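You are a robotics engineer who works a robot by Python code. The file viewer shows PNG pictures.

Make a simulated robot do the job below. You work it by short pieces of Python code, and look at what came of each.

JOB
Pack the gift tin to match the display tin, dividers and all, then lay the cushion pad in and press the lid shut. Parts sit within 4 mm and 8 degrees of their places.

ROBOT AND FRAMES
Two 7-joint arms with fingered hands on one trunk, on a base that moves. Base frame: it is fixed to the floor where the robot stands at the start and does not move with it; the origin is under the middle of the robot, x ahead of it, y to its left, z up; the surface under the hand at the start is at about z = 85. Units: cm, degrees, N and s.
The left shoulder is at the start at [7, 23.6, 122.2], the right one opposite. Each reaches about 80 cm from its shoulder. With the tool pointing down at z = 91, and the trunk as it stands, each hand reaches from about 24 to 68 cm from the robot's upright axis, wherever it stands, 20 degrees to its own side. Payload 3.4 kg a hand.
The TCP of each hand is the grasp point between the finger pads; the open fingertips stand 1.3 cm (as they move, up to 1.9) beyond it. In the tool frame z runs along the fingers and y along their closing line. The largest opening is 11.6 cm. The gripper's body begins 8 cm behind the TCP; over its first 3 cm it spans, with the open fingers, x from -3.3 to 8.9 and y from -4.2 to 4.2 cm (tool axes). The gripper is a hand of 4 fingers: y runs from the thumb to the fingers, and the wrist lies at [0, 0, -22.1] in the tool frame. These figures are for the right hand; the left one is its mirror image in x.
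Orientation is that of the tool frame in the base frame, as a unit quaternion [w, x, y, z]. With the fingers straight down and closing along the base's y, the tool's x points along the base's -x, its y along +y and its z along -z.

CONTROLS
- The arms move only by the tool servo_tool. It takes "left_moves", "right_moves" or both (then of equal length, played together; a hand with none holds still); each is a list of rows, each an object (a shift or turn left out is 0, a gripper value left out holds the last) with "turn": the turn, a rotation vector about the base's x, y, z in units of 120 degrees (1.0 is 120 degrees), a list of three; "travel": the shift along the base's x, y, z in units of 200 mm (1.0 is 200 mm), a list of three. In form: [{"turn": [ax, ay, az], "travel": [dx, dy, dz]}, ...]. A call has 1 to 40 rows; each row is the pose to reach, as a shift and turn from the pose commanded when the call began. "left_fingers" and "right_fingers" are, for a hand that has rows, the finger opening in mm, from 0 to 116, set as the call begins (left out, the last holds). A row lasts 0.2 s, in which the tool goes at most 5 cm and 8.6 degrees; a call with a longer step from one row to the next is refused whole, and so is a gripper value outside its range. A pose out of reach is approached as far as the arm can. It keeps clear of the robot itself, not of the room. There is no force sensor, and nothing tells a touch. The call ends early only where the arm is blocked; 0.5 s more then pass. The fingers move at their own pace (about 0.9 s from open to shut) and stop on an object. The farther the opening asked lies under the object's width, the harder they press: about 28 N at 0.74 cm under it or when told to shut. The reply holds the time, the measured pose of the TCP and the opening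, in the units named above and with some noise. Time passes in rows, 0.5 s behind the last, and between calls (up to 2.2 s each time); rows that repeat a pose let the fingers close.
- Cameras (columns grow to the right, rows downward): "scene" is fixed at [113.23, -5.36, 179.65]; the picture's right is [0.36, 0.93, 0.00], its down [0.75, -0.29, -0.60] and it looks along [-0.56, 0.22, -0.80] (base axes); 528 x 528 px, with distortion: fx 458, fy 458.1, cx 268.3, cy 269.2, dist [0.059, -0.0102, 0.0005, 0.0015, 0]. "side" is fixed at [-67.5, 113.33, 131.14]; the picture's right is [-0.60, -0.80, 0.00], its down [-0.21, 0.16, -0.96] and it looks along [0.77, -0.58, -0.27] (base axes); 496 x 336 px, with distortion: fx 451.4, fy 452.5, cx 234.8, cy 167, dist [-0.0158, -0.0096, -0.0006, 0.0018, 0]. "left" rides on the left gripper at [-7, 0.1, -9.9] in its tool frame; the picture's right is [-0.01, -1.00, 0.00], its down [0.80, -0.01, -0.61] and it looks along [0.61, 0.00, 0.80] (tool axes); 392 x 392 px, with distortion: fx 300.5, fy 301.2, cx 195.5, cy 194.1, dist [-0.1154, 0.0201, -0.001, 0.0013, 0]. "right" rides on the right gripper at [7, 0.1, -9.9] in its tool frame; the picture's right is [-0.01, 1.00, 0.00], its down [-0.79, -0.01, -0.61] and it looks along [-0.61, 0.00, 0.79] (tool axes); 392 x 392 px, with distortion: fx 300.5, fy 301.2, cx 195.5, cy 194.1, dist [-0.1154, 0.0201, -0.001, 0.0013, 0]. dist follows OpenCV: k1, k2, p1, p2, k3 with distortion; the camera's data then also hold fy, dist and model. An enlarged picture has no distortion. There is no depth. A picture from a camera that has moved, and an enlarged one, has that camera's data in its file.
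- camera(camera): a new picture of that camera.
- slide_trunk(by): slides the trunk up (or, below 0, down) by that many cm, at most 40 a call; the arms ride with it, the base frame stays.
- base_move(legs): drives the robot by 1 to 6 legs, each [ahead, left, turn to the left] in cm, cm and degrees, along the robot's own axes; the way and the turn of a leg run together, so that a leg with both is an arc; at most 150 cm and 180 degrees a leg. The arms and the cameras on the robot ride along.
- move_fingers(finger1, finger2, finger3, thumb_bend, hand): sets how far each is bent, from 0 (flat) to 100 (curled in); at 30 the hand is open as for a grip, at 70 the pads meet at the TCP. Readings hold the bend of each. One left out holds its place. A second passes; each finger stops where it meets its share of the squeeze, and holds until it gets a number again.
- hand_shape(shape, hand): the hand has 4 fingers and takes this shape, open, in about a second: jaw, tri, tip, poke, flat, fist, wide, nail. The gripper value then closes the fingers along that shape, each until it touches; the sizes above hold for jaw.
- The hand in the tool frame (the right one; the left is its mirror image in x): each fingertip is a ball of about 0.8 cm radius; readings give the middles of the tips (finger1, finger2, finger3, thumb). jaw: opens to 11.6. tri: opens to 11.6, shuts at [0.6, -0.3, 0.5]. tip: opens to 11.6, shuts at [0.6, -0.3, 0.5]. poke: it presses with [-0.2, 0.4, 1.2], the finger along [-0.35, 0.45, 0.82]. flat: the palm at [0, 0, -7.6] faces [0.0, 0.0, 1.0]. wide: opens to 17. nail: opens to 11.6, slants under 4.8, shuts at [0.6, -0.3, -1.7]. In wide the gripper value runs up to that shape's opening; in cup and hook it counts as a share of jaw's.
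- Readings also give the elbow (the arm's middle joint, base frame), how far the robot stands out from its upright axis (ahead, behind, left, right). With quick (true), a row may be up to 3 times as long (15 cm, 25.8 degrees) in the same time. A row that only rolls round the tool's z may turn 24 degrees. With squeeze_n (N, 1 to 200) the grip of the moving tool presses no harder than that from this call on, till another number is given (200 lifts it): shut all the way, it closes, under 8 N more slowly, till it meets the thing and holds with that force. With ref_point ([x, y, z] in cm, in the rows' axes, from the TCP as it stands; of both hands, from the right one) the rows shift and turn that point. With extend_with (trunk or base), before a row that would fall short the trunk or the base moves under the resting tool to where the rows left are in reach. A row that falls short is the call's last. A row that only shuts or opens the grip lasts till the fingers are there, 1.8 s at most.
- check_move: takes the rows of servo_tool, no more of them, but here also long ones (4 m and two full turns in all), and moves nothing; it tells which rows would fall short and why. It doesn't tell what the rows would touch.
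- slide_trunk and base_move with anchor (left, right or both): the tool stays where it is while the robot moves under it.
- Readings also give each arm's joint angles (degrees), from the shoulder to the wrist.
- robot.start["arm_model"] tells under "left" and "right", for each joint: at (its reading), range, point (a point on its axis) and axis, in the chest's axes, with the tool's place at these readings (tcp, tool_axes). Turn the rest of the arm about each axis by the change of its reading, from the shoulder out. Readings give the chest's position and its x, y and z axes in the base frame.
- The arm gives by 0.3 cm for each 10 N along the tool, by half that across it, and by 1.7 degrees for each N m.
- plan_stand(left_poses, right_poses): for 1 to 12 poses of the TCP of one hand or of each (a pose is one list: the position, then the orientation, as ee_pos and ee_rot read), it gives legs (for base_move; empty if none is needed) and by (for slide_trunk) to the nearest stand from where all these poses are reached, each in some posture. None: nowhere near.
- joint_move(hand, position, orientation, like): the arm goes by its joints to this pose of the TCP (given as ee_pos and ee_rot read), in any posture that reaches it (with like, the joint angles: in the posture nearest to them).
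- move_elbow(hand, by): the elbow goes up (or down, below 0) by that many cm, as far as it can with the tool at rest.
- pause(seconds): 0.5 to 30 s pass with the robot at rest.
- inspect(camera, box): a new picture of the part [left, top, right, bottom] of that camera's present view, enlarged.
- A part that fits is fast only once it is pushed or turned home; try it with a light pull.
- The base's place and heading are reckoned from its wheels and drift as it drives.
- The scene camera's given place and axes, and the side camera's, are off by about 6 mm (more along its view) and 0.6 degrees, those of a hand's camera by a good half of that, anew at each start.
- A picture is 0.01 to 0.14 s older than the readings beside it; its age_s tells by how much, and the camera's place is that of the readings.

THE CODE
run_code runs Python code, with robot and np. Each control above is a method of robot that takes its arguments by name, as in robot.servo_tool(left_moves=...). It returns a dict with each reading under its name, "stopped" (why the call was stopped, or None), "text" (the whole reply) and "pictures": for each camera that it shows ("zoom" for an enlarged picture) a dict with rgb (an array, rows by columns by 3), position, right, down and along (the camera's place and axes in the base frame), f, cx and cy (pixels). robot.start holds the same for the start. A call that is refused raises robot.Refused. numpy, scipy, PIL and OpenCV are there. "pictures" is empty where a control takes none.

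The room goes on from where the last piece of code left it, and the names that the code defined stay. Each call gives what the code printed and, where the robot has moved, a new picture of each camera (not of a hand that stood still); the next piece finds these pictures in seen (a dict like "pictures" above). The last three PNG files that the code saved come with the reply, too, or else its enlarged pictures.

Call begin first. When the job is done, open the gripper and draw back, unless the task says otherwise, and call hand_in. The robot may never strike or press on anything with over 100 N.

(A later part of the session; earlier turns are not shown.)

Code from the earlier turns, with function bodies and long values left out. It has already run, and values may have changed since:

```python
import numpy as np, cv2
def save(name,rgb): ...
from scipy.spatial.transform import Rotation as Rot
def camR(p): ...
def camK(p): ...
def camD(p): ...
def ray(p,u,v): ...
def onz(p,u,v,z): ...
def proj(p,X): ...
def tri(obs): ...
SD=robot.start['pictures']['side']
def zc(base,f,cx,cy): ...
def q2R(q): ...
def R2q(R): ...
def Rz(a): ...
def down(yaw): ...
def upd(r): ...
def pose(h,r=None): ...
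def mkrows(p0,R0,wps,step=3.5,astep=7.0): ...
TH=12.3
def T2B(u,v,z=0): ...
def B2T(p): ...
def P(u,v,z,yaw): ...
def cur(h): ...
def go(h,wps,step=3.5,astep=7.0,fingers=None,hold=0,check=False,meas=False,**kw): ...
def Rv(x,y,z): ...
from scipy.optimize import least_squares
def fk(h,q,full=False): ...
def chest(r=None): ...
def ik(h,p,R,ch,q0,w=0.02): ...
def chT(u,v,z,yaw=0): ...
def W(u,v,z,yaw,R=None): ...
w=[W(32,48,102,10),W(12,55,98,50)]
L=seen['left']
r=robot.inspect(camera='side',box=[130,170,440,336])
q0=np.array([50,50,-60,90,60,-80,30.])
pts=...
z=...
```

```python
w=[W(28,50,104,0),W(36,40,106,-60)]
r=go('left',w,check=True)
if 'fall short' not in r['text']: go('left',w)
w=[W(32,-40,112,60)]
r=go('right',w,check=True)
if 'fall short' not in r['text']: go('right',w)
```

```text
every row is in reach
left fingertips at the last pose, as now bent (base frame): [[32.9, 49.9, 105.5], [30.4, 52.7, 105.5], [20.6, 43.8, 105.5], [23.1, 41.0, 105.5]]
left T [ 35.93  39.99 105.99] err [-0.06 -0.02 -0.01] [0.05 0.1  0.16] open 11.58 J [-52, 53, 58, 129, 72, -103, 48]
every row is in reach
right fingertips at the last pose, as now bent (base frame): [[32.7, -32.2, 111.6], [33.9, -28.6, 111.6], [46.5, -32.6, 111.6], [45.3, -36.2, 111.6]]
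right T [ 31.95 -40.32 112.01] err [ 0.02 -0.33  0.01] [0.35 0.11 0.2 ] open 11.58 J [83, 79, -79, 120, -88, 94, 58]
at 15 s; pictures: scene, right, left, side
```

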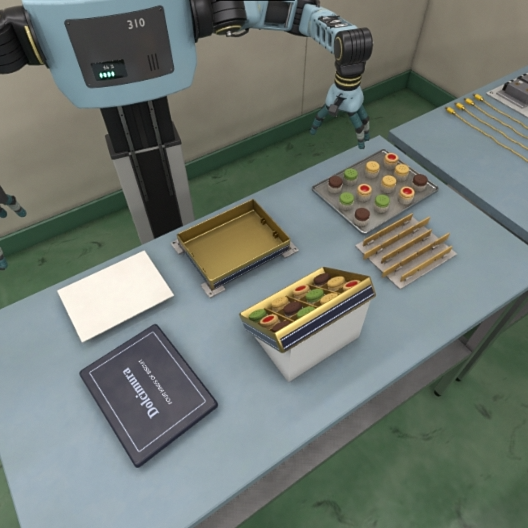

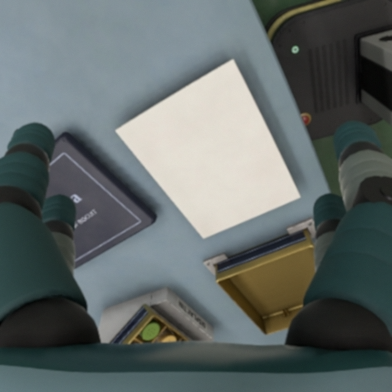

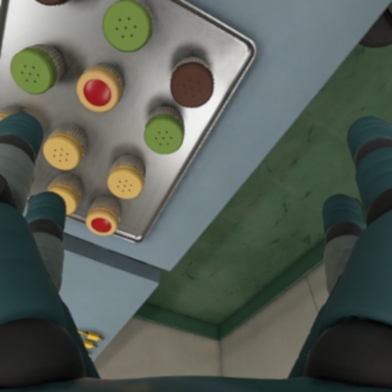

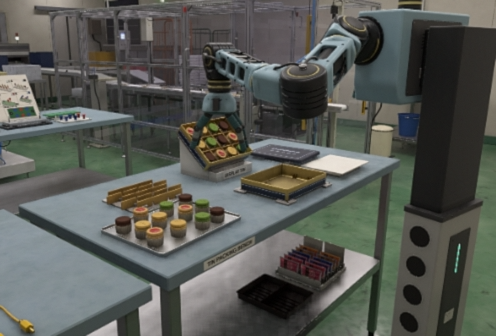

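```python
S0=seen['scene']
r=upd(robot.base_move(legs=[[0,0,12.2],[12.9,9.2,0]])); print(r['text']); CMD={'left':None,'right':None}
```

```text
t: 18.5
left_ee_pos: [26.74, 62.83, 106.09]
left_ee_rot: [0.0, 0.306, 0.952, 0.001]
left_opening: 11.58
left_shape: jaw
left_bend: [30.0, 30.0, 30.0, 30.0]
left_fingertips: [[-1.96, 6.53, 0.5], [1.96, 6.58, 0.54], [1.89, -6.63, 0.45], [-1.9, -6.49, 0.5]]
left_joint angles: [-52.7, 53.7, 58.4, 128.3, 73.1, -102.9, 48.6]
left_elbow: [-2.76, 56.98, 122.16]
right_ee_pos: [56.03, -12.1, 112.0]
right_ee_rot: [0.001, -0.672, 0.741, 0.003]
right_opening: 11.58
right_shape: jaw
right_bend: [30.0, 30.0, 30.0, 30.0]
right_fingertips: [[1.88, 6.64, 0.5], [-1.89, 6.64, 0.53], [-1.9, -6.66, 0.45], [1.96, -6.59, 0.45]]
right_joint angles: [83.2, 79.5, -78.6, 119.6, -88.5, 94.5, 57.6]
right_elbow: [35.35, -34.17, 131.77]
trunk travel left (down, up): [-82.7, 11.3]
robot x, y, heading: [10.03, 12.24, 12.2]
stands out: [47.8, 26.3, 54.2, 56.6]
chest position: [10.32, 11.75, 131.92]
chest axes: [[0.9785, 0.2062, -0.0006], [-0.2062, 0.9785, 0.0001], [0.0006, 0.0, 1.0]]
at 19 s; pictures: scene, right, left, side
```

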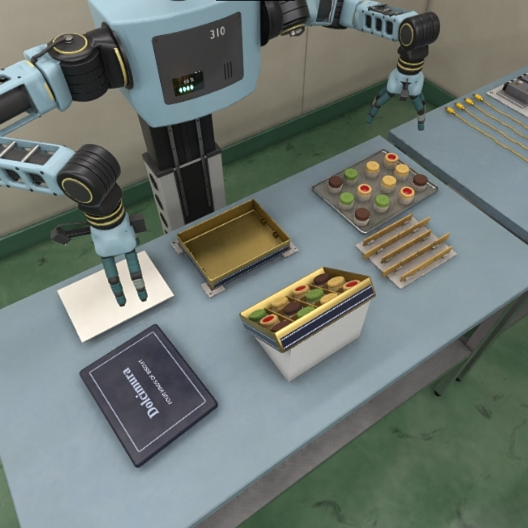

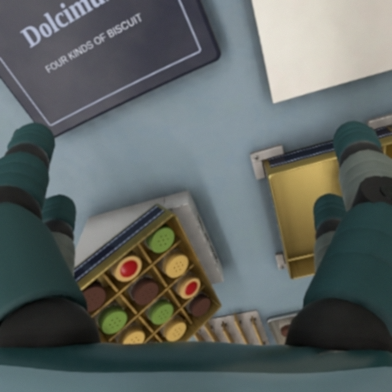

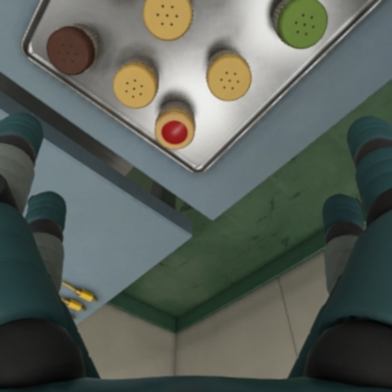

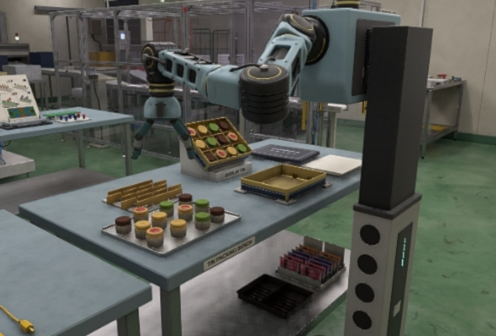

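```python
r=upd(robot.slide_trunk(by=-3)); CMD={'left':None,'right':None}
go('left',W(44,53,101,-60),hold=2)
def snap(cam,n=4):
    ps=[robot.camera(camera=cam)['pictures'][cam] for i in range(n)]
    return ps
ps=snap('left')
for p in ps: print(p['position'],np.round(p['along'],4).tolist(),np.round(p['right'],4).tolist(),p['age_s'])
r=robot.camera(camera='left'); print(r.keys(), r['text'])
JAM=[np.array([23.01,69.23,88.2]),np.array([32.03,55.41,88.15]),np.array([37.62,65.87,88.2])]
print(proj(ps[0],JAM))
def zoom(cam,c,half):
    W_,H_={'left':(392,392),'right':(392,392),'scene':(528,528),'side':(496,336)}[cam]
    x=int(round(min(max(c[0],half),W_-half))); y=int(round(min(max(c[1],half),H_-half)))
    return robot.inspect(camera=cam,box=[x-half,y-half,x+half,y+half])['pictures']['zoom']
z=zoom('left',proj(ps[0],JAM[1])[0],40); save('a',z['rgb']); print({k:v for k,v in z.items() if k!='rgb'})
```

```text
left T [ 44.11  53.37 101.16] err [0.03 0.38 0.16] [-0.12  0.3  -0.05] open 11.58 J [-49, 66, 48, 124, 75, -95, 45]
[ 36.48  56.27 110.92] [-0.4157, 0.4448, -0.7933] [-0.7322, -0.6811, 0.0018] 0.02
[ 36.48  56.27 110.92] [-0.4157, 0.4448, -0.7933] [-0.7322, -0.6811, 0.0018] 0.02
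[ 36.48  56.27 110.92] [-0.4157, 0.4448, -0.7933] [-0.7322, -0.6811, 0.0018] 0.02
[ 36.48  56.27 110.92] [-0.4157, 0.4448, -0.7933] [-0.7322, -0.6811, 0.0018] 0.02
dict_keys(['stopped', 'text', 'taken', 'pictures']) taken
[[205.67 204.08]
 [251.69  17.34]
 [ 96.65  75.45]]
{'position': array([ 36.48,  56.27, 110.92]), 'right': array([-0.73, -0.68,  0.  ]), 'down': array([-0.54,  0.58,  0.61]), 'along': array([-0.42,  0.44, -0.79]), 'f': 1312.6, 'cx': -63.9, 'cy': 897.2, 'age_s': 0.02}
at 22 s; pictures: scene, right, left, side, a.png
```

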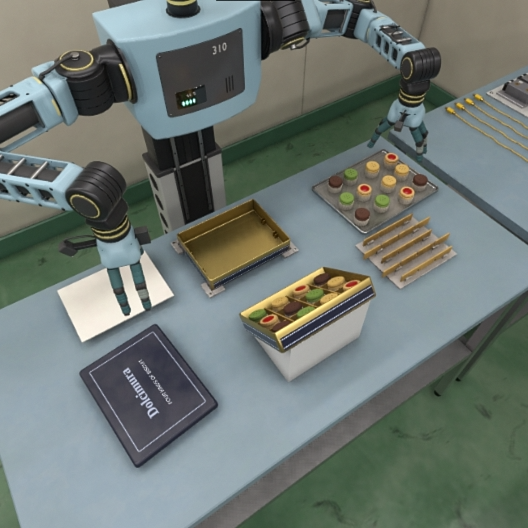

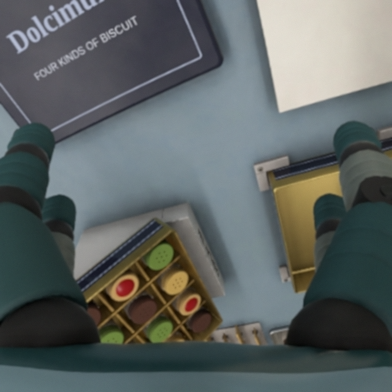

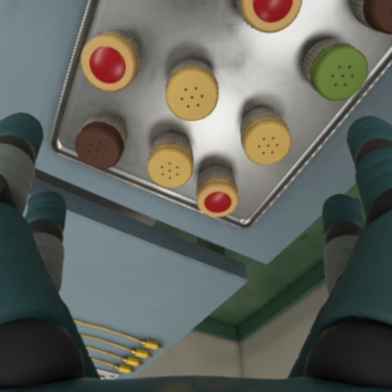

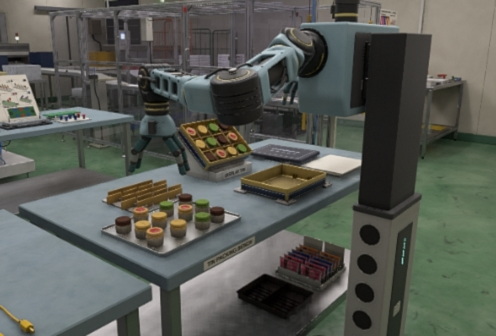

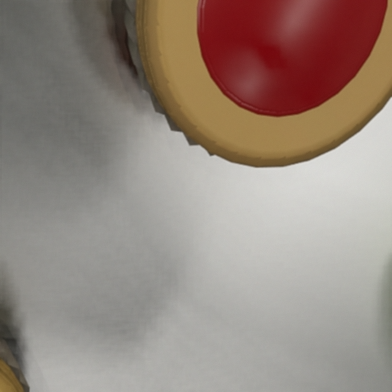

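```python
def avgpose(h,n=5,pr=False):
    ps=[];Rs=[]
    for i in range(n):
        r=upd(robot.pause(seconds=0.5)); p,R=pose(h); ps.append(p);Rs.append(R.as_quat())
        if pr: print(p,r[h+'_ee_rot'],r['chest position'],r['robot x, y, heading'],r[h+'_joint angles'])
    return np.mean(ps,0),Rot.from_quat(Rs).mean()
p,R=avgpose('left',8,True); print(p,CMD['left'][0])
```

```text
[ 31.7   61.55 101.14] [-0.002, 0.405, 0.915, -0.002] [10.33, 11.78, 129.02] [10.03, 12.24, 12.2] [-49.4, 65.6, 47.5, 123.9, 74.6, -95.0, 45.3]
[ 31.7   61.55 101.15] [-0.002, 0.405, 0.915, -0.002] [10.33, 11.78, 129.02] [10.03, 12.24, 12.2] [-49.4, 65.7, 47.5, 123.9, 74.6, -95.0, 45.3]
[ 31.7   61.55 101.15] [-0.002, 0.405, 0.915, -0.002] [10.33, 11.78, 129.02] [10.03, 12.24, 12.2] [-49.4, 65.7, 47.5, 123.9, 74.6, -95.0, 45.3]
[ 31.7   61.55 101.15] [-0.002, 0.405, 0.915, -0.002] [10.33, 11.78, 129.02] [10.03, 12.24, 12.2] [-49.4, 65.7, 47.5, 123.9, 74.6, -95.0, 45.3]
[ 31.7   61.55 101.15] [-0.002, 0.405, 0.915, -0.002] [10.33, 11.78, 129.02] [10.03, 12.24, 12.2] [-49.4, 65.7, 47.5, 123.9, 74.6, -95.0, 45.3]
[ 31.7   61.55 101.15] [-0.002, 0.405, 0.915, -0.002] [10.33, 11.78, 129.02] [10.03, 12.24, 12.2] [-49.4, 65.7, 47.5, 123.9, 74.6, -95.0, 45.3]
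[ 31.7   61.55 101.15] [-0.002, 0.405, 0.915, -0.002] [10.33, 11.78, 129.02] [10.03, 12.24, 12.2] [-49.4, 65.7, 47.5, 123.9, 74.6, -95.0, 45.3]
[ 31.7   61.55 101.15] [-0.002, 0.405, 0.915, -0.002] [10.33, 11.78, 129.02] [10.03, 12.24, 12.2] [-49.4, 65.7, 47.5, 123.9, 74.6, -95.0, 45.3]
[ 31.7   61.55 101.15] [ 31.7   61.16 101.  ]
at 26 s; pictures: scene, side
```

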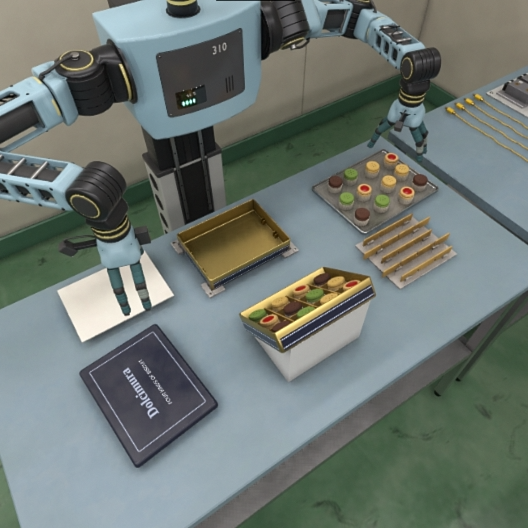

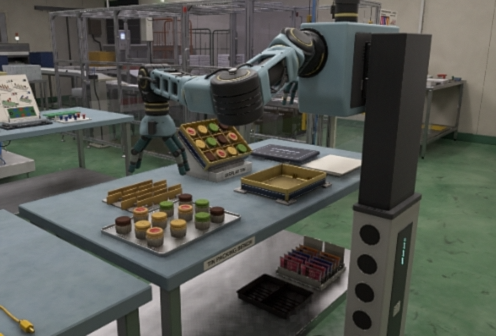

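```python
def redblob(rgb,near=None,minA=60):
    a=rgb.astype(float); s=a.sum(2)+1e-6
    hsv=cv2.cvtColor(rgb.astype(np.uint8),cv2.COLOR_RGB2HSV)
    m=(((hsv[...,0]<6)|(hsv[...,0]>170))&(hsv[...,1]>130)&(hsv[...,2]>70)).astype(np.uint8)
    m=cv2.morphologyEx(m,cv2.MORPH_CLOSE,np.ones((5,5),np.uint8))
    cs,_=cv2.findContours(m,cv2.RETR_EXTERNAL,cv2.CHAIN_APPROX_NONE); out=[]
    for c in cs:
        if cv2.contourArea(c)<minA: continue
        x,y,w,h=cv2.boundingRect(c)
        if x<=0 or y<=0 or x+w>=rgb.shape[1] or y+h>=rgb.shape[0]: continue
        hull=cv2.convexHull(c); e=cv2.fitEllipse(c)
        fill=cv2.contourArea(hull)/(np.pi*e[1][0]*e[1][1]/4)
        out.append((np.array(e[0]),e,fill,c[:,0].astype(float),cv2.contourArea(c)/cv2.contourArea(hull)))
    return out
CAL=[];VIEWS=[]
def collect(h,JAM,CAL):
    p=robot.camera(camera=h)['pictures'][h]; tp,tR=pose(h)
    VIEWS.append((h,p,tp,tR)); got=[]
    for c,e,f,ct,so in redblob(p['rgb']):
        X=onz(p,*c,88.2); d=[np.linalg.norm(X-J) for J in JAM]; j=int(np.argmin(d))
        if d[j]>2.5: continue
        z=zoom(h,c,38); bl=redblob(z['rgb'],minA=2000)
        if len(bl)!=1 or bl[0][4]<0.96: continue
        CAL.append(dict(j=j,z=z,c=bl[0][0],ct=bl[0][3],tp=tp,tR=tR,cmd=CMD[h]))
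        got.append((j,B2T(onz(z,*bl[0][0],88.2))[:2]))
    print('   ',got)
def Tilt(du,dv): return Rot.from_rotvec(np.radians(T2B(du,dv,0)))
for w in [W(46,50,102,-60),W(43,49,100,-90),W(39,50,101,-135),W(38,56,100,-180),W(43,54,106,-150),W(48,56,103,-20),W(47,58,98,0)]:
    r=robot.check_move(left_moves=mkrows(*cur('left'),[w]))
    if 'fall short' in r['text']: print(r['text']); continue
    go('left',w,hold=2); collect('left',JAM,CAL)
```

```text
left T [ 46.15  50.36 101.84] err [ 0.07  0.38 -0.16] [-0.06  0.15 -0.05] open 11.58 J [-46, 74, 42, 125, 78, -92, 53]
    [(0, array([36.37, 61.99])), (2, array([50.29, 55.3 ])), (1, array([42.5 , 45.84]))]
left T [ 43.14  49.14 100.02] err [0.11 0.16 0.02] [ 0.07  0.09 -0.21] open 11.58 J [-48, 65, 42, 131, 72, -94, 23]
    [(1, array([42.53, 45.97]))]
left T [ 39.19  50.18 100.96] err [ 0.15  0.22 -0.04] [ 0.05 -0.1   0.09] open 11.58 J [-54, 54, 51, 137, 70, -99, -28]
    [(0, array([36.25, 62.21]))]
left T [ 38.01  56.15 100.05] err [-0.02  0.15  0.05] [ 0.01 -0.11 -0.13] open 11.58 J [-54, 49, 56, 128, 68, -99, -87]
    [(0, array([36.45, 62.07]))]
left T [ 43.11  54.2  105.9 ] err [ 0.06  0.22 -0.1 ] [ 0.15 -0.07  0.26] open 11.58 J [-42, 62, 52, 126, 76, -107, -47]
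    [(0, array([36.04, 62.08]))]
left T [ 48.21  56.05 102.87] err [ 0.19  0.09 -0.13] [0.25 0.33 0.13] open 11.58 J [-30, 70, 34, 113, 74, -100, 81]
    [(0, array([36.37, 62.03])), (1, array([42.53, 45.79])), (2, array([50.34, 55.28]))]
left T [47.1  58.04 97.97] err [ 0.08  0.06 -0.03] [-0.35  0.08  0.22] open 11.58 J [-32, 65, 32, 109, 70, -94, 96]
    [(0, array([36.25, 62.05])), (2, array([50.33, 55.23]))]
at 39 s; pictures: scene, left, side, 089_zoom.png, 090_zoom.png, 091_zoom.png
```

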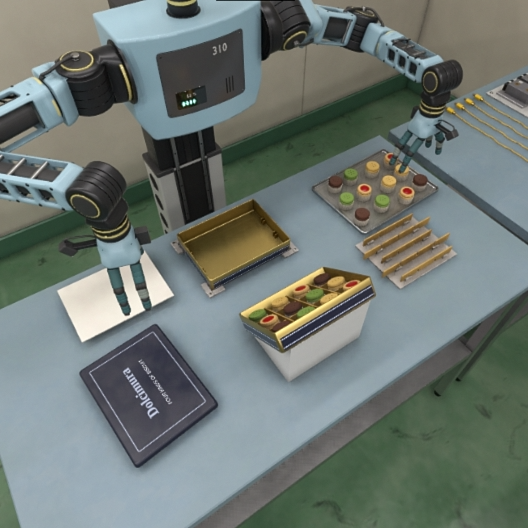

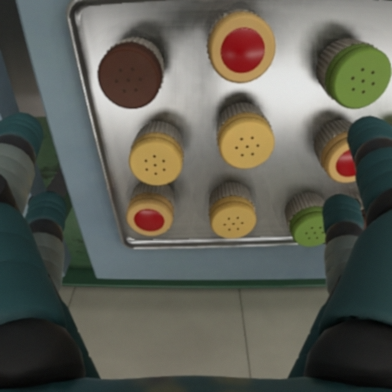

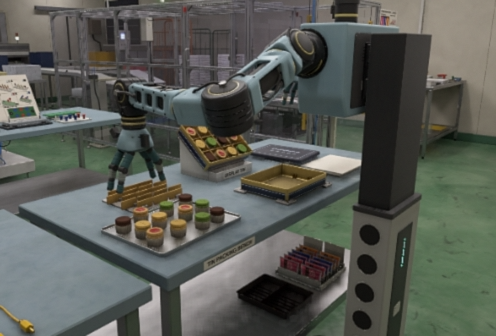

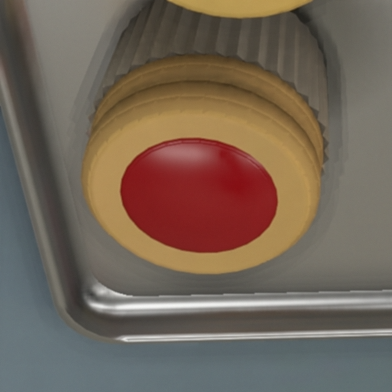

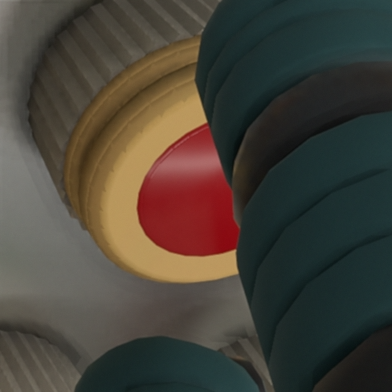

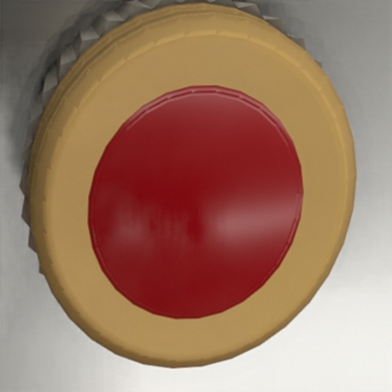

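```python
JAM=[T2B(36.3,62.05,88.2),T2B(42.5,45.85,88.2),T2B(50.3,55.3,88.2)]
def viewpose(cu,cv,z,yaw,back,tilt=0):
    # left camera looks along direction (yaw+180)
    d=np.array([-np.cos(np.radians(yaw)),-np.sin(np.radians(yaw))])
    R=down(TH+yaw)*Rot.from_euler('y',tilt,degrees=True)
    return (T2B(cu-d[0]*back,cv-d[1]*back,z),R)
ws=[viewpose(43,54,104,0,8),viewpose(43,54,105,-45,8,-10),viewpose(43,54,105,-90,9),viewpose(43,54,104,-90,1,-22),viewpose(43,54,105,-135,7),viewpose(43,54,104,-180,6),viewpose(43,54,103,-180,0,-20),viewpose(50,55,95,-180,4),viewpose(50,55,95,-120,6),viewpose(50,55,94,-60,2),viewpose(50,55,95,-10,3,-12),viewpose(42.5,46,95,-20,4),viewpose(42.5,46,95,-90,3)]
for w in ws:
    r=robot.check_move(left_moves=mkrows(*cur('left'),[w]))
    if 'fall short' in r['text']: print(r['text']); continue
    go('left',w,hold=2); collect('left',JAM,CAL)
```

```text
left T [ 51.15  54.01 104.21] err [0.14 0.04 0.21] [-0.1  -0.13  0.1 ] open 11.58 J [-19, 80, 21, 110, 82, -94, 107]
    [(0, array([36.23, 62.15])), (1, array([42.35, 46.01])), (2, array([50.11, 55.43]))]
left T [ 48.71  48.6  104.81] err [-0.    0.26 -0.19] [-0.09  0.22 -0.19] open 11.58 J [-27, 65, 35, 124, 79, -98, 65]
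    [(0, array([36.33, 62.12])), (2, array([50.2 , 55.44])), (1, array([42.43, 46.02]))]
left T [ 43.27  45.12 104.92] err [ 0.24  0.17 -0.08] [ 0.09 -0.07  0.04] open 11.58 J [-33, 66, 36, 137, 76, -105, 32]
    [(1, array([42.52, 45.94]))]
left T [ 43.17  53.14 103.99] err [ 0.14  0.18 -0.01] [-0.28 -0.16 -0.2 ] open 11.58 J [-40, 59, 50, 112, 93, -104, 2]
    [(0, array([36.41, 62.07])), (1, array([42.55, 45.85]))]
left T [ 38.34  49.22 105.12] err [0.24 0.23 0.12] [ 0.4   0.22 -0.17] open 11.58 J [-50, 53, 56, 142, 75, -108, -26]
    [(0, array([36.3, 62. ])), (1, array([42.44, 45.87]))]
left T [ 37.28  54.07 103.96] err [ 0.26  0.13 -0.04] [-0.01  0.11 -0.24] open 11.58 J [-55, 49, 62, 134, 74, -105, -83]
    [(0, array([36.27, 62.05]))]
left T [ 42.86  54.12 103.07] err [-0.16  0.09  0.07] [-0.11 -0.2   0.2 ] open 11.58 J [-53, 84, 46, 110, 90, -104, -72]
    [(1, array([42.32, 45.93])), (0, array([36.17, 62.12]))]
left T [46.14 55.24 95.12] err [0.08 0.26 0.12] [-0.24  0.09  0.22] open 11.58 J [-48, 72, 34, 114, 73, -82, -77]
    []
left T [47.22 49.99 94.96] err [ 0.18  0.23 -0.04] [0.28 0.2  0.13] open 11.58 J [-41, 78, 23, 119, 73, -79, -5]
    []
left T [51.11 53.56 93.98] err [ 0.05  0.31 -0.02] [0.15 0.06 0.05] open 11.58 J [-40, 98, 12, 105, 89, -61, 50]
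    [(0, array([35.77, 62.34])), (2, array([50.03, 55.45]))]
left T [53.13 54.77 95.06] err [0.11 0.32 0.06] [-0.37  0.29  0.08] open 11.58 J [-34, 75, 20, 108, 73, -69, 93]
    [(0, array([35.7 , 62.31]))]
left T [46.4  45.08 94.99] err [ 0.04  0.47 -0.01] [0.12 0.11 0.13] open 11.58 J [-38, 86, 16, 126, 74, -74, 107]
    [(1, array([42.47, 46.14]))]
left T [42.7  43.05 95.09] err [0.19 0.09 0.09] [-0.02  0.16 -0.12] open 11.58 J [-45, 75, 22, 134, 66, -81, 38]
    [(0, array([36.43, 62.46])), (2, array([50.47, 55.71])), (1, array([42.62, 46.18]))]
at 64 s; pictures: scene, left, side, 161_zoom.png, 162_zoom.png, 163_zoom.png
```

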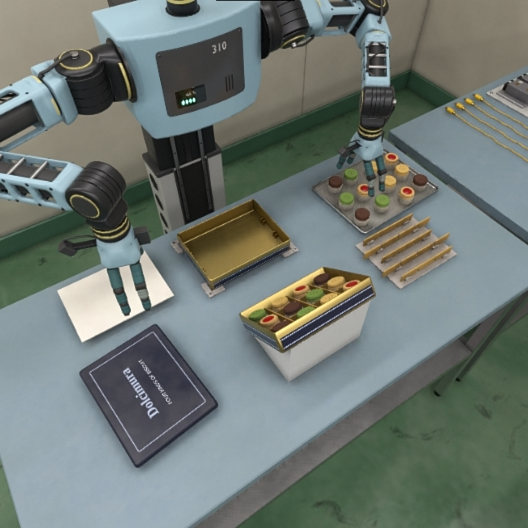

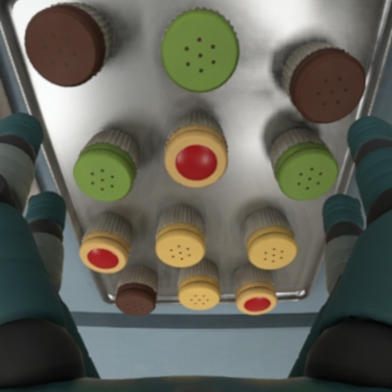

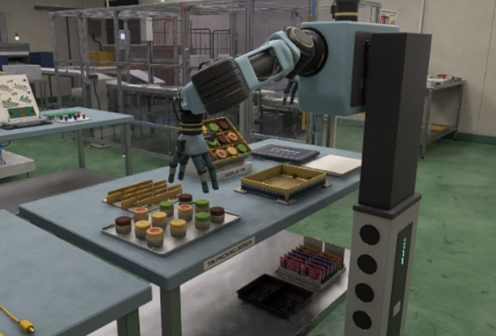

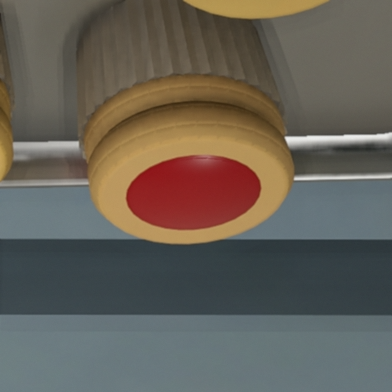

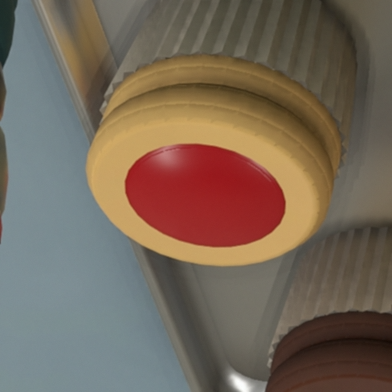

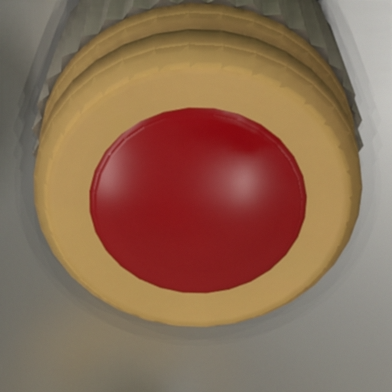

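```python
def corr(p,d):
    R=camR(p).T; dR=cv2.Rodrigues(np.radians(d[:3]))[0]; R2=R@dR
    q=dict(p); q['position']=np.array(p['position'])+R@d[3:6]; q['right'],q['down'],q['along']=R2[:,0],R2[:,1],R2[:,2]; return q
def onzN(p,uv,z):
    uv=np.asarray(uv,float).reshape(-1,1,2)
    x=cv2.undistortPointsIter(uv,camK(p),camD(p),None,None,(3,50,1e-9))[:,0]
    d=np.c_[x,np.ones(len(x))]@camR(p); o=np.array(p['position'],float)
    return o+d*((z-o[2])/d[:,2])[:,None]
def fitcirc(P_):
    A=np.c_[2*P_[:,:2],np.ones(len(P_))]; s=np.linalg.lstsq(A,(P_[:,:2]**2).sum(1),rcond=None)[0]
    return s[:2],np.sqrt(s[2]+s[0]**2+s[1]**2)
for o in CAL:
    c,rad=fitcirc(onzN(o['z'],o['ct'],88.2)); o['cc']=proj(o['z'],[*c,88.2])[0]; o['rad']=rad
def usecmd(o):
    z=dict(o['z']); D=o['cmd'][1]*o['tR'].inv()
    z['position']=o['cmd'][0]+D.apply(np.array(z['position'])-o['tp'])
    for k in ['right','down','along']: z[k]=D.apply(z[k])
    return z
def ba(CAL,JAM,mode):
    zs=[o['z'] if mode=='m' else usecmd(o) for o in CAL]
    def f(x):
        res=[]
        for o,z in zip(CAL,zs):
            p=corr(z,x[:6]); X=x[6+3*o['j']:9+3*o['j']]
            Xc=camR(p)@(X-p['position']); 
            res+=[Xc[0]-Xc[2]*(o['cc'][0]-p['cx'])/p['f'],Xc[1]-Xc[2]*(o['cc'][1]-p['cy'])/p['f']]
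        return np.r_[res,x[:3]*0.05/0.35,x[3:6]*0.05/0.3]
    s=least_squares(f,np.r_[np.zeros(6),np.ravel(JAM)])
    print(mode,'d',s.x[:6],'rms',np.sqrt(np.mean(s.fun[:-6]**2)),'max',abs(s.fun[:-6]).max(),[B2T(s.x[6+3*j:9+3*j]) for j in range(len(JAM))])
    print('  sd',np.sqrt(np.diag(np.linalg.inv(s.jac.T@s.jac)))*np.sqrt(np.mean(s.fun[:-6]**2)))
    return s
sm=ba(CAL,JAM,'m'); sc=ba(CAL,JAM,'c'); print([round(o['rad'],2) for o in CAL])
```

```text
m d [-0.32  0.06 -0.39  0.04 -0.14  0.57] rms 0.05258252903814552 max 0.16943133476531713 [array([36.46, 61.82, 88.5 ]), array([42.53, 46.16, 88.41]), array([50.03, 55.36, 88.46])]
  sd [0.14 0.14 0.13 0.07 0.09 0.08 0.03 0.03 0.08 0.03 0.02 0.09 0.03 0.04 0.09]
c d [-0.59  0.42 -0.12 -0.16 -0.5   0.81] rms 0.1101872770266106 max 0.2994172757878424 [array([36.27, 61.77, 87.99]), array([42.34, 45.95, 87.88]), array([49.94, 55.28, 87.85])]
  sd [0.3  0.3  0.27 0.14 0.18 0.17 0.06 0.06 0.16 0.06 0.05 0.18 0.06 0.07 0.19]
[np.float64(1.3), np.float64(1.32), np.float64(1.33), np.float64(1.34), np.float64(1.31), np.float64(1.34), np.float64(1.31), np.float64(1.31), np.float64(1.33), np.float64(1.33), np.float64(1.32), np.float64(1.35), np.float64(1.3), np.float64(1.31), np.float64(1.32), np.float64(1.3), np.float64(1.31), np.float64(1.32), np.float64(1.32), np.float64(1.32), np.float64(1.33), np.float64(1.31), np.float64(1.32), np.float64(1.32), np.float64(1.32), np.float64(1.33), np.float64(1.33), np.float64(1.37), np.float64(1.33), np.float64(1.34), np.float64(1.3), np.float64(1.3), np.float64(1.35)]
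at 64 s; pictures: none, as the robot has not moved
```

```python
DEL={'left':sm.x[:6].copy(),'right':np.zeros(6)}
def pic(h): 
    p=robot.camera(camera=h)['pictures'][h]; return corr(p,DEL[h]) if h in DEL else p
def zm(h,box):
    p=robot.inspect(camera=h,box=[int(round(b)) for b in box])['pictures']['zoom']; return corr(p,DEL[h]) if h in DEL else p
def zat(h,X,half):
    p=pic(h); z=zoom(h,proj(p,X)[0],half); return corr(z,DEL[h]) if h in DEL else z
def sgo(h,w,**kw):
    if not isinstance(w,list): w=[w]
    rows=mkrows(*cur(h),w,kw.get('step',3.5),kw.get('astep',7))
    r=robot.check_move(**{h+'_moves':rows})
    if 'fall short' in r['text']: print(r['text']); raise RuntimeError('short')
    return go(h,w,**kw)
def up(rgb,k): return cv2.resize(np.asarray(rgb),None,fx=k,fy=k,interpolation=cv2.INTER_CUBIC)
def mosaic(h,box,n=2):
    # n x n enlarged tiles re-rendered into one undistorted picture
    p=pic(h); x0,y0,x1,y1=box; tiles=[]
    for j in range(n):
        for i in range(n):
            w=(x1-x0)/n; hh=(y1-y0)/n
            b=[max(0,x0+i*w-6),max(0,y0+j*hh-6),min(p['rgb'].shape[1],x0+(i+1)*w+6),min(p['rgb'].shape[0],y0+(j+1)*hh+6)]
            tiles.append(zm(h,b))
    f=np.mean([t['f'] for t in tiles])
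    xs=[((0-t['cx'])/t['f'],(t['rgb'].shape[1]-1-t['cx'])/t['f']) for t in tiles]; ys=[((0-t['cy'])/t['f'],(t['rgb'].shape[0]-1-t['cy'])/t['f']) for t in tiles]
    xa,xb,ya,yb=np.min(xs),np.max(xs),np.min(ys),np.max(ys)
    Wd,Hd=int((xb-xa)*f),int((yb-ya)*f); cx,cy=-xa*f,-ya*f
    acc=np.zeros((Hd,Wd,3));ws=np.zeros((Hd,Wd,1))
    for t in tiles:
        s=f/t['f']; M=np.array([[s,0,cx-s*t['cx']],[0,s,cy-s*t['cy']]])
        hh,ww=t['rgb'].shape[:2]
        wt=np.minimum.outer(np.minimum(np.arange(hh),np.arange(hh)[::-1]),np.minimum(np.arange(ww),np.arange(ww)[::-1])).astype(np.float32)
        im=cv2.warpAffine(t['rgb'].astype(np.float32),M,(Wd,Hd),flags=cv2.INTER_LINEAR,borderMode=cv2.BORDER_REPLICATE); w=cv2.warpAffine(wt,M,(Wd,Hd))[...,None]
        acc+=im*w;ws+=w
    out={k:tiles[0][k] for k in ['position','right','down','along']}; out.update(f=f,cx=cx,cy=cy,rgb=(acc/np.maximum(ws,1e-6)).clip(0,255).astype(np.uint8))
    return out
sgo('left',[W(55,43,100,-90),W(65,36,101,-90)],hold=2)
R1=mosaic('left',[50,0,342,240],3); save('a',R1['rgb']); print(R1['rgb'].shape)
```

```text
left T [ 65.1   36.09 100.96] err [ 0.08  0.11 -0.04] [-0.02  0.16 -0.12] open 11.58 J [-64, 140, 40, 88, 114, -61, 33]
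(960, 1114, 3)
at 67 s; pictures: scene, left, side, a.png
```

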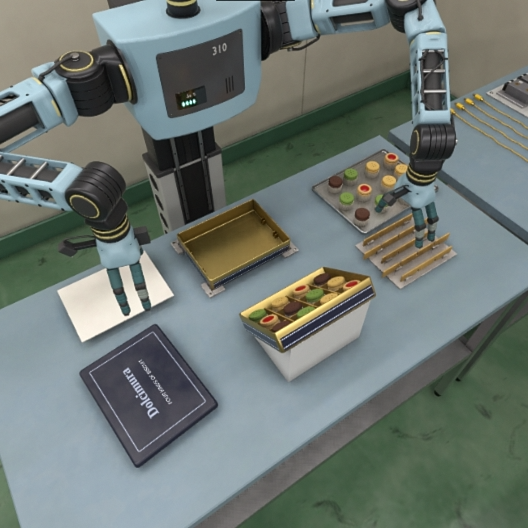

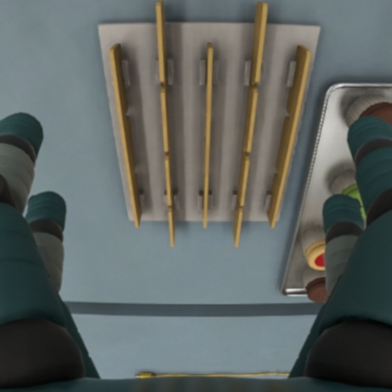

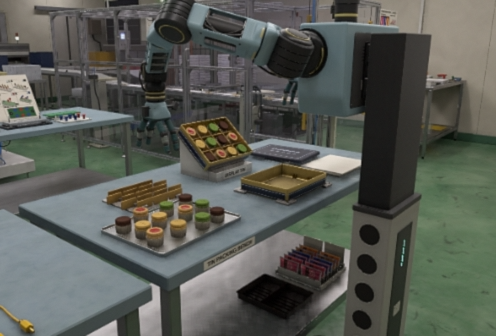

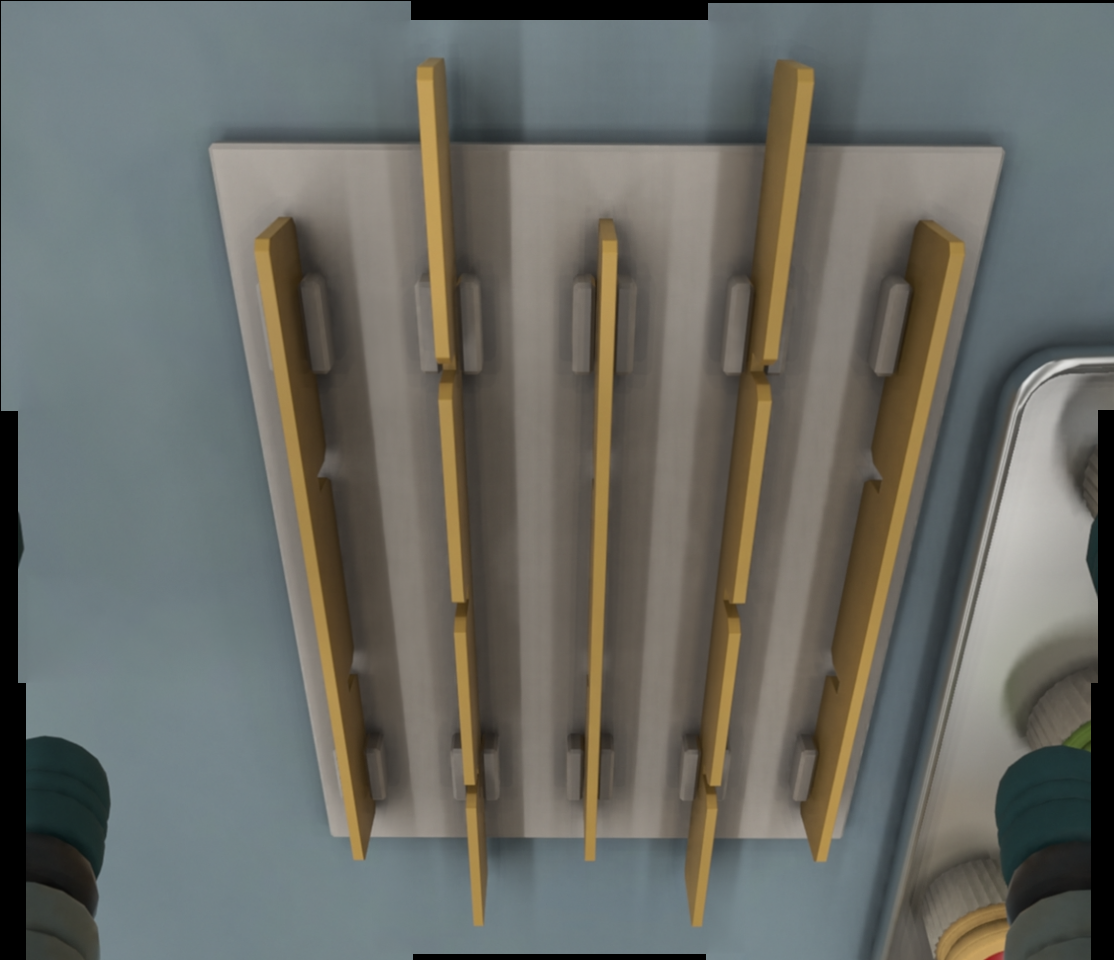

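```python
sgo('left',[W(55,42,106,-120)])
p,R=W(54,42,107,-130)
q,e,mg=ik('left',p,R,chest(),np.array([70,60,-80,100,80,-80,0.])); print(q,e,mg)
r=upd(robot.joint_move(hand='left',position=p.tolist(),orientation=R2q(R),like=q.tolist())); print(r['text']); CMD['left']=(p,R)
```

```text
left T [ 55.21  42.22 105.78] err [ 0.16  0.26 -0.22] [ 0.04 -0.25 -0.12] open 11.58 J [-41, 114, 31, 114, 102, -72, 6]
[ 95.13  77.74 -95.38 115.69  90.9  -89.15  -1.7 ] 0.0010250260064002157 [ 74.87  69.26  51.62  28.31  73.1   25.85 170.3 ]
t: 71.8
left_ee_pos: [43.77, 52.56, 107.05]
left_ee_rot: [0.0, 0.856, 0.516, -0.001]
left_opening: 11.58
left_shape: jaw
left_bend: [30.0, 30.0, 30.0, 30.0]
left_fingertips: [[-1.96, 6.53, 0.5], [1.96, 6.58, 0.54], [1.89, -6.63, 0.45], [-1.9, -6.49, 0.5]]
left_joint angles: [78.7, 78.1, -79.7, 116.8, 87.6, -90.3, -1.1]
left_elbow: [15.0, 63.42, 129.32]
right_ee_pos: [56.09, -12.06, 109.09]
right_ee_rot: [0.001, -0.672, 0.741, 0.003]
right_opening: 11.58
right_shape: jaw
right_bend: [30.0, 30.0, 30.0, 30.0]
right_fingertips: [[1.88, 6.64, 0.5], [-1.89, 6.64, 0.53], [-1.9, -6.66, 0.45], [1.96, -6.59, 0.45]]
right_joint angles: [74.2, 79.5, -71.2, 120.0, -90.6, 94.0, 57.5]
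right_elbow: [34.69, -34.34, 129.02]
trunk travel left (down, up): [-79.7, 14.3]
robot x, y, heading: [10.03, 12.24, 12.2]
stands out: [48.7, 26.3, 56.4, 56.7]
chest position: [10.5, 11.78, 130.22]
chest axes: [[0.9785, 0.2062, -0.0021], [-0.2062, 0.9785, 0.0001], [0.002, 0.0004, 1.0]]
at 72 s; pictures: scene, left, side
```

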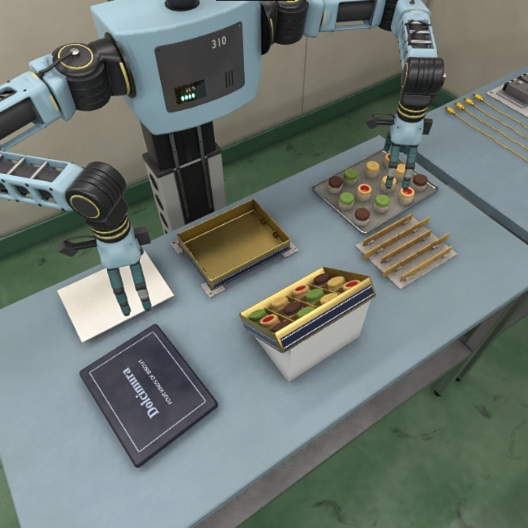

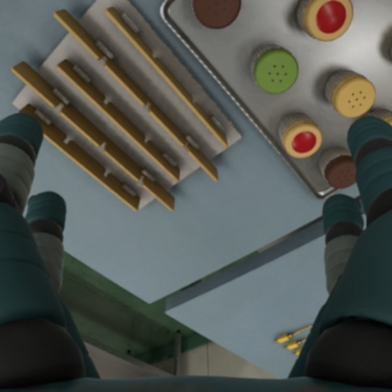

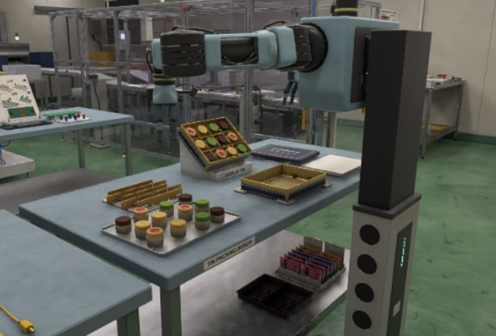

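```python
sgo('left',[W(55,42.5,101,-180)],hold=2)
R2=mosaic('left',[30,20,362,240],3); save('a',R2['rgb']); print(R2['rgb'].shape)
```

```text
left T [ 54.89  42.47 100.98] err [-0.1  -0.05 -0.02] [-0.14  0.22 -0.13] open 11.58 J [72, 76, -82, 112, 82, -83, -53]
(870, 1121, 3)
at 74 s; pictures: scene, left, side, a.png
```

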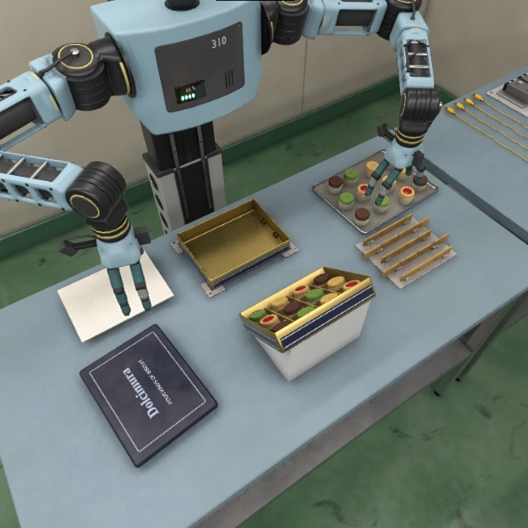

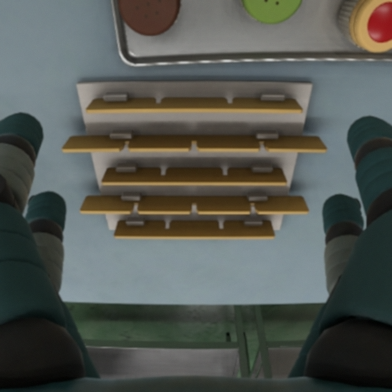

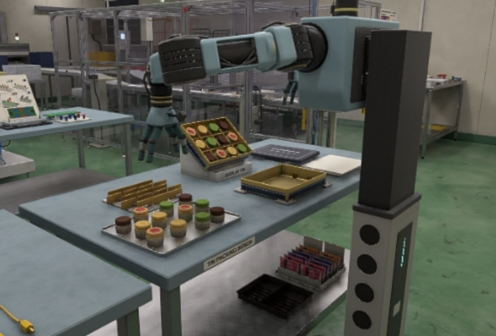

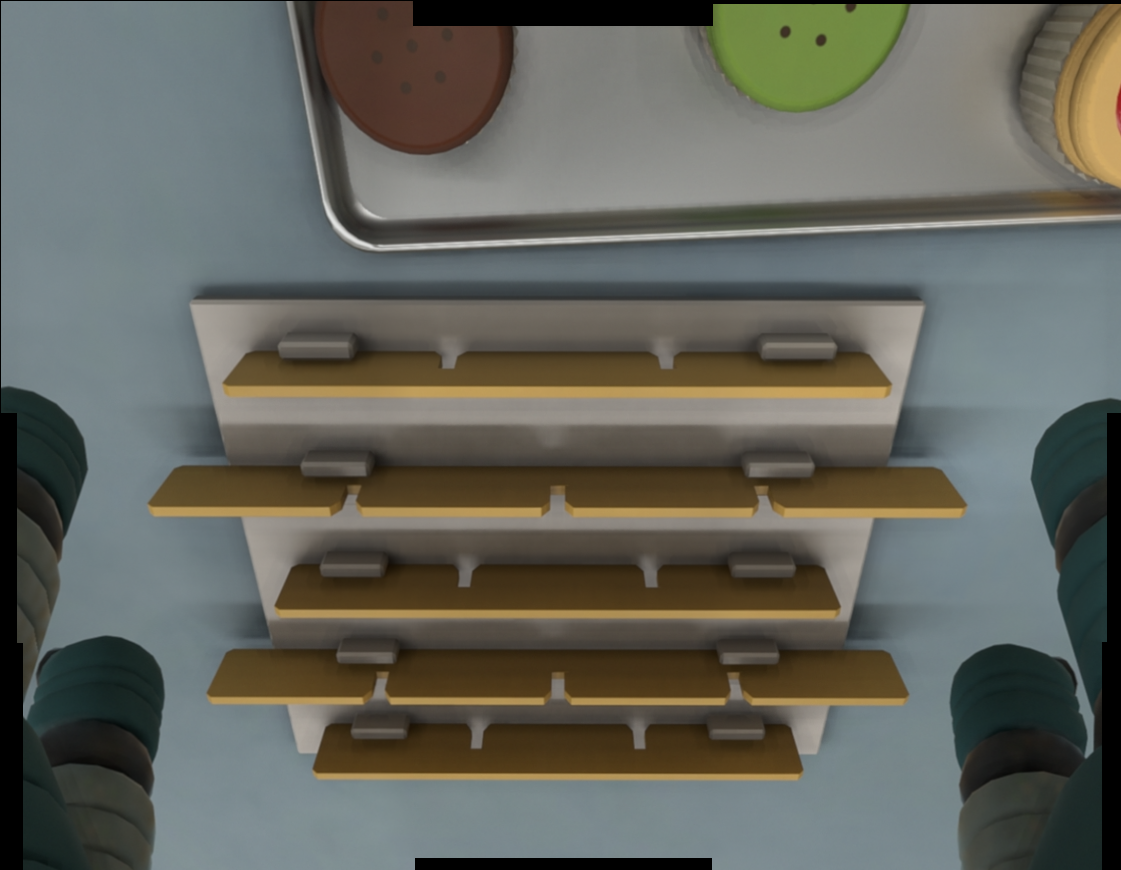

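```python
obs=[((956,252),(229,392),(821,860),(885,395)),((806,82),(154,511),(697,925),(961,513)),((609,250),(280,613),(590,859),(835,614)),((425,80),(212,699),(479,925),(903,701)),((263,250),(317,776),(360,859),(799,777))]
DIV=[]
for a,b,c,d in obs:
    A,e1=tri([(R1,*a),(R2,*b)]);Bb,e2=tri([(R1,*c),(R2,*d)]); A=B2T(A);Bb=B2T(Bb)
    DIV.append((A,Bb)); print(A,Bb,e1,e2,'mid',(A+Bb)/2,'len',np.linalg.norm(A-Bb).round(2),'ang',np.degrees(np.arctan2(-(Bb-A)[0],(Bb-A)[1])).round(2))
for a,b in [((1002,150),(192,302)),((210,147),(299,752)),((842,837),(924,304))]:
    X,e=tri([(R1,*a),(R2,*b)]); print('plate',B2T(X),e)
def onplaneT(p,uv,axis,val):
    o,d=ray(p,*uv); o=B2T(o); d=B2T(d); return o+d*(val-o[axis])/d[axis]
u2=DIV[1][0][0]-0.15
for n,uv in [('end',(149,505)),('end',(966,508)),('bot',(180,467)),('n1',(347,486)),('n1',(361,486)),('n2',(551,486)),('n2',(566,486)),('n2top',(544,507)),('n2top',(572,507)),('n3',(755,486)),('n3',(769,486))]: print(n,onplaneT(R2,uv,0,u2))
print('thick',B2T(onz(R1,417,85,87.9)),B2T(onz(R1,433,85,87.9)))
sgo('left',[W(48,35,102,-150),W(44,18,102,-100),W(39,-1,101,-90)],hold=2)
N1=mosaic('left',[40,0,352,270],3); save('a',N1['rgb'])
```

```text
[57.08 34.01 88.  ] [56.9  50.81 88.03] [0.04, 0.04] [0.01, 0.01] mid [56.99 42.41 88.01] len 16.8 ang 0.61
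[60.55 31.2  88.04] [60.33 53.75 87.99] [0.05, 0.05] [0.03, 0.03] mid [60.44 42.48 88.01] len 22.55 ang 0.56
[64.02 34.09 88.01] [63.83 50.9  88.  ] [0.04, 0.04] [0.03, 0.03] mid [63.92 42.5  88.  ] len 16.82 ang 0.64
[67.49 31.28 88.02] [67.25 53.8  88.05] [0.05, 0.05] [0.05, 0.05] mid [67.37 42.54 88.03] len 22.52 ang 0.63
[70.91 34.18 88.1 ] [70.74 50.98 88.07] [0.03, 0.03] [0.02, 0.02] mid [70.82 42.58 88.09] len 16.8 ang 0.57
plate [55.65 32.55 85.34] [0.06, 0.06]
plate [72.38 32.72 85.45] [0.07, 0.07]
plate [55.41 52.28 85.38] [0.03, 0.03]
end [60.4  31.02 87.92]
end [60.4  54.06 87.52]
bot [60.4  31.08 85.56]
n1 [60.4  36.3  86.64]
n1 [60.4  36.71 86.63]
n2 [60.4  42.24 86.49]
n2 [60.4  42.68 86.47]
n2top [60.4  42.06 87.76]
n2top [60.4  42.84 87.74]
n3 [60.4  48.25 86.33]
n3 [60.4  48.66 86.32]
thick [67.69 31.41 87.9 ] [67.4 31.4 87.9]
left T [ 38.99  -0.97 101.18] err [-0.02  0.03  0.18] [0.07 0.09 0.29] open 11.58 J [67, -2, -88, 106, 69, -99, 107]
at 79 s; pictures: scene, left, side, a.png
```

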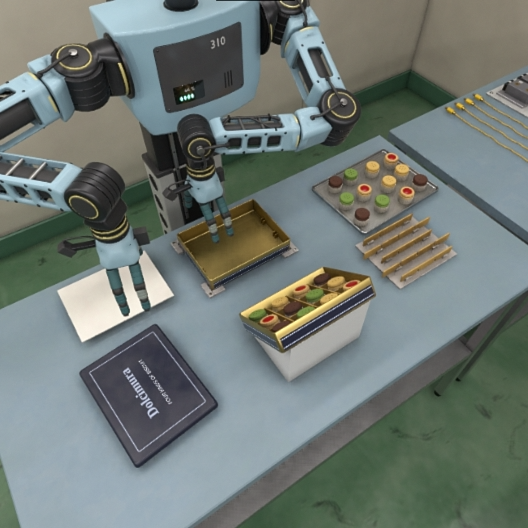

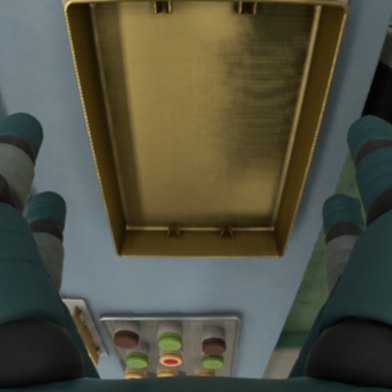

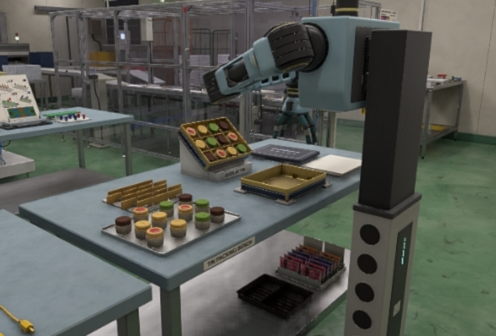

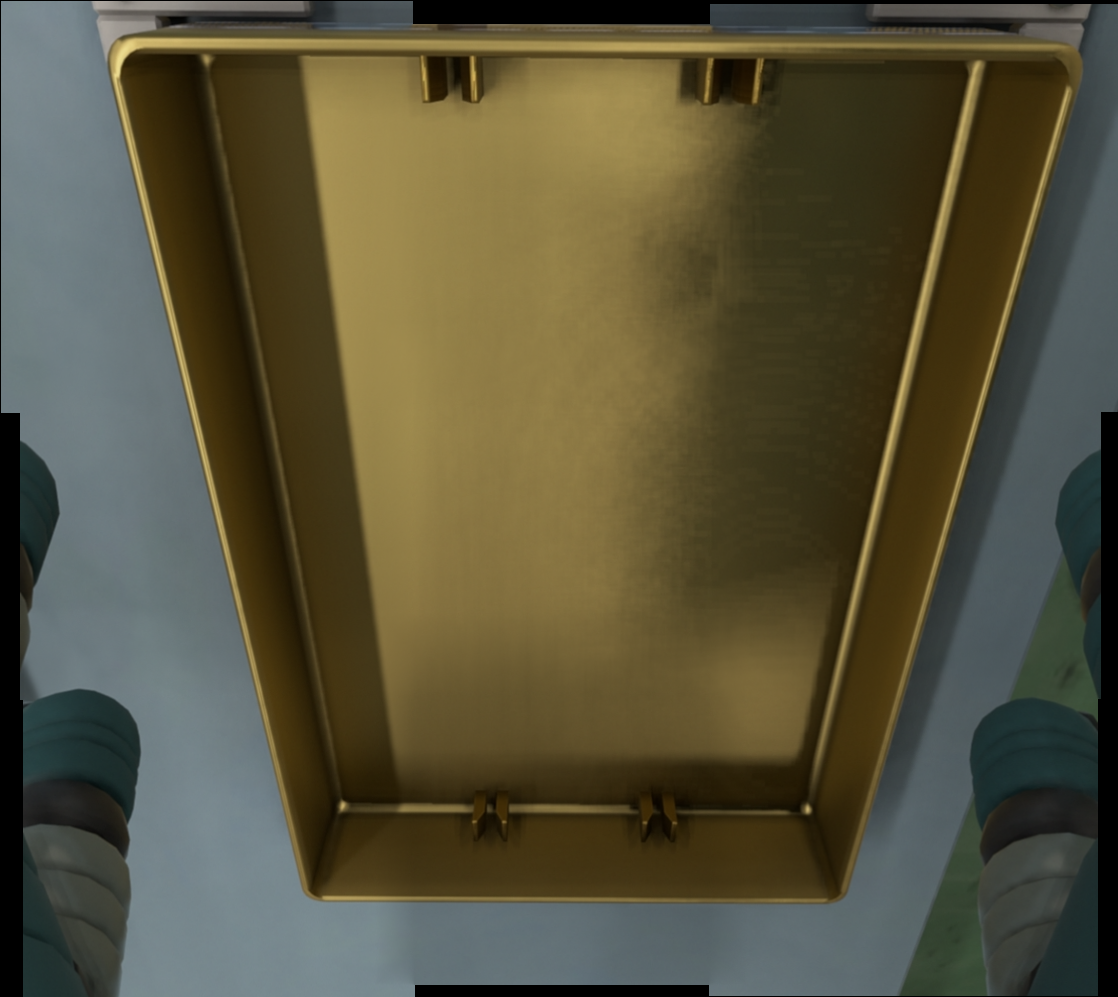

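```python
sgo('left',[W(36,6,104,-180)],hold=2)
N2=mosaic('left',[20,0,372,200],3); save('a',N2['rgb'])
```

```text
left T [ 35.92   5.86 103.96] err [-0.05 -0.15 -0.04] [-0.23 -0.02 -0.01] open 11.58 J [78, 10, -91, 126, 78, -94, 26]
at 82 s; pictures: scene, left, side, a.png
```

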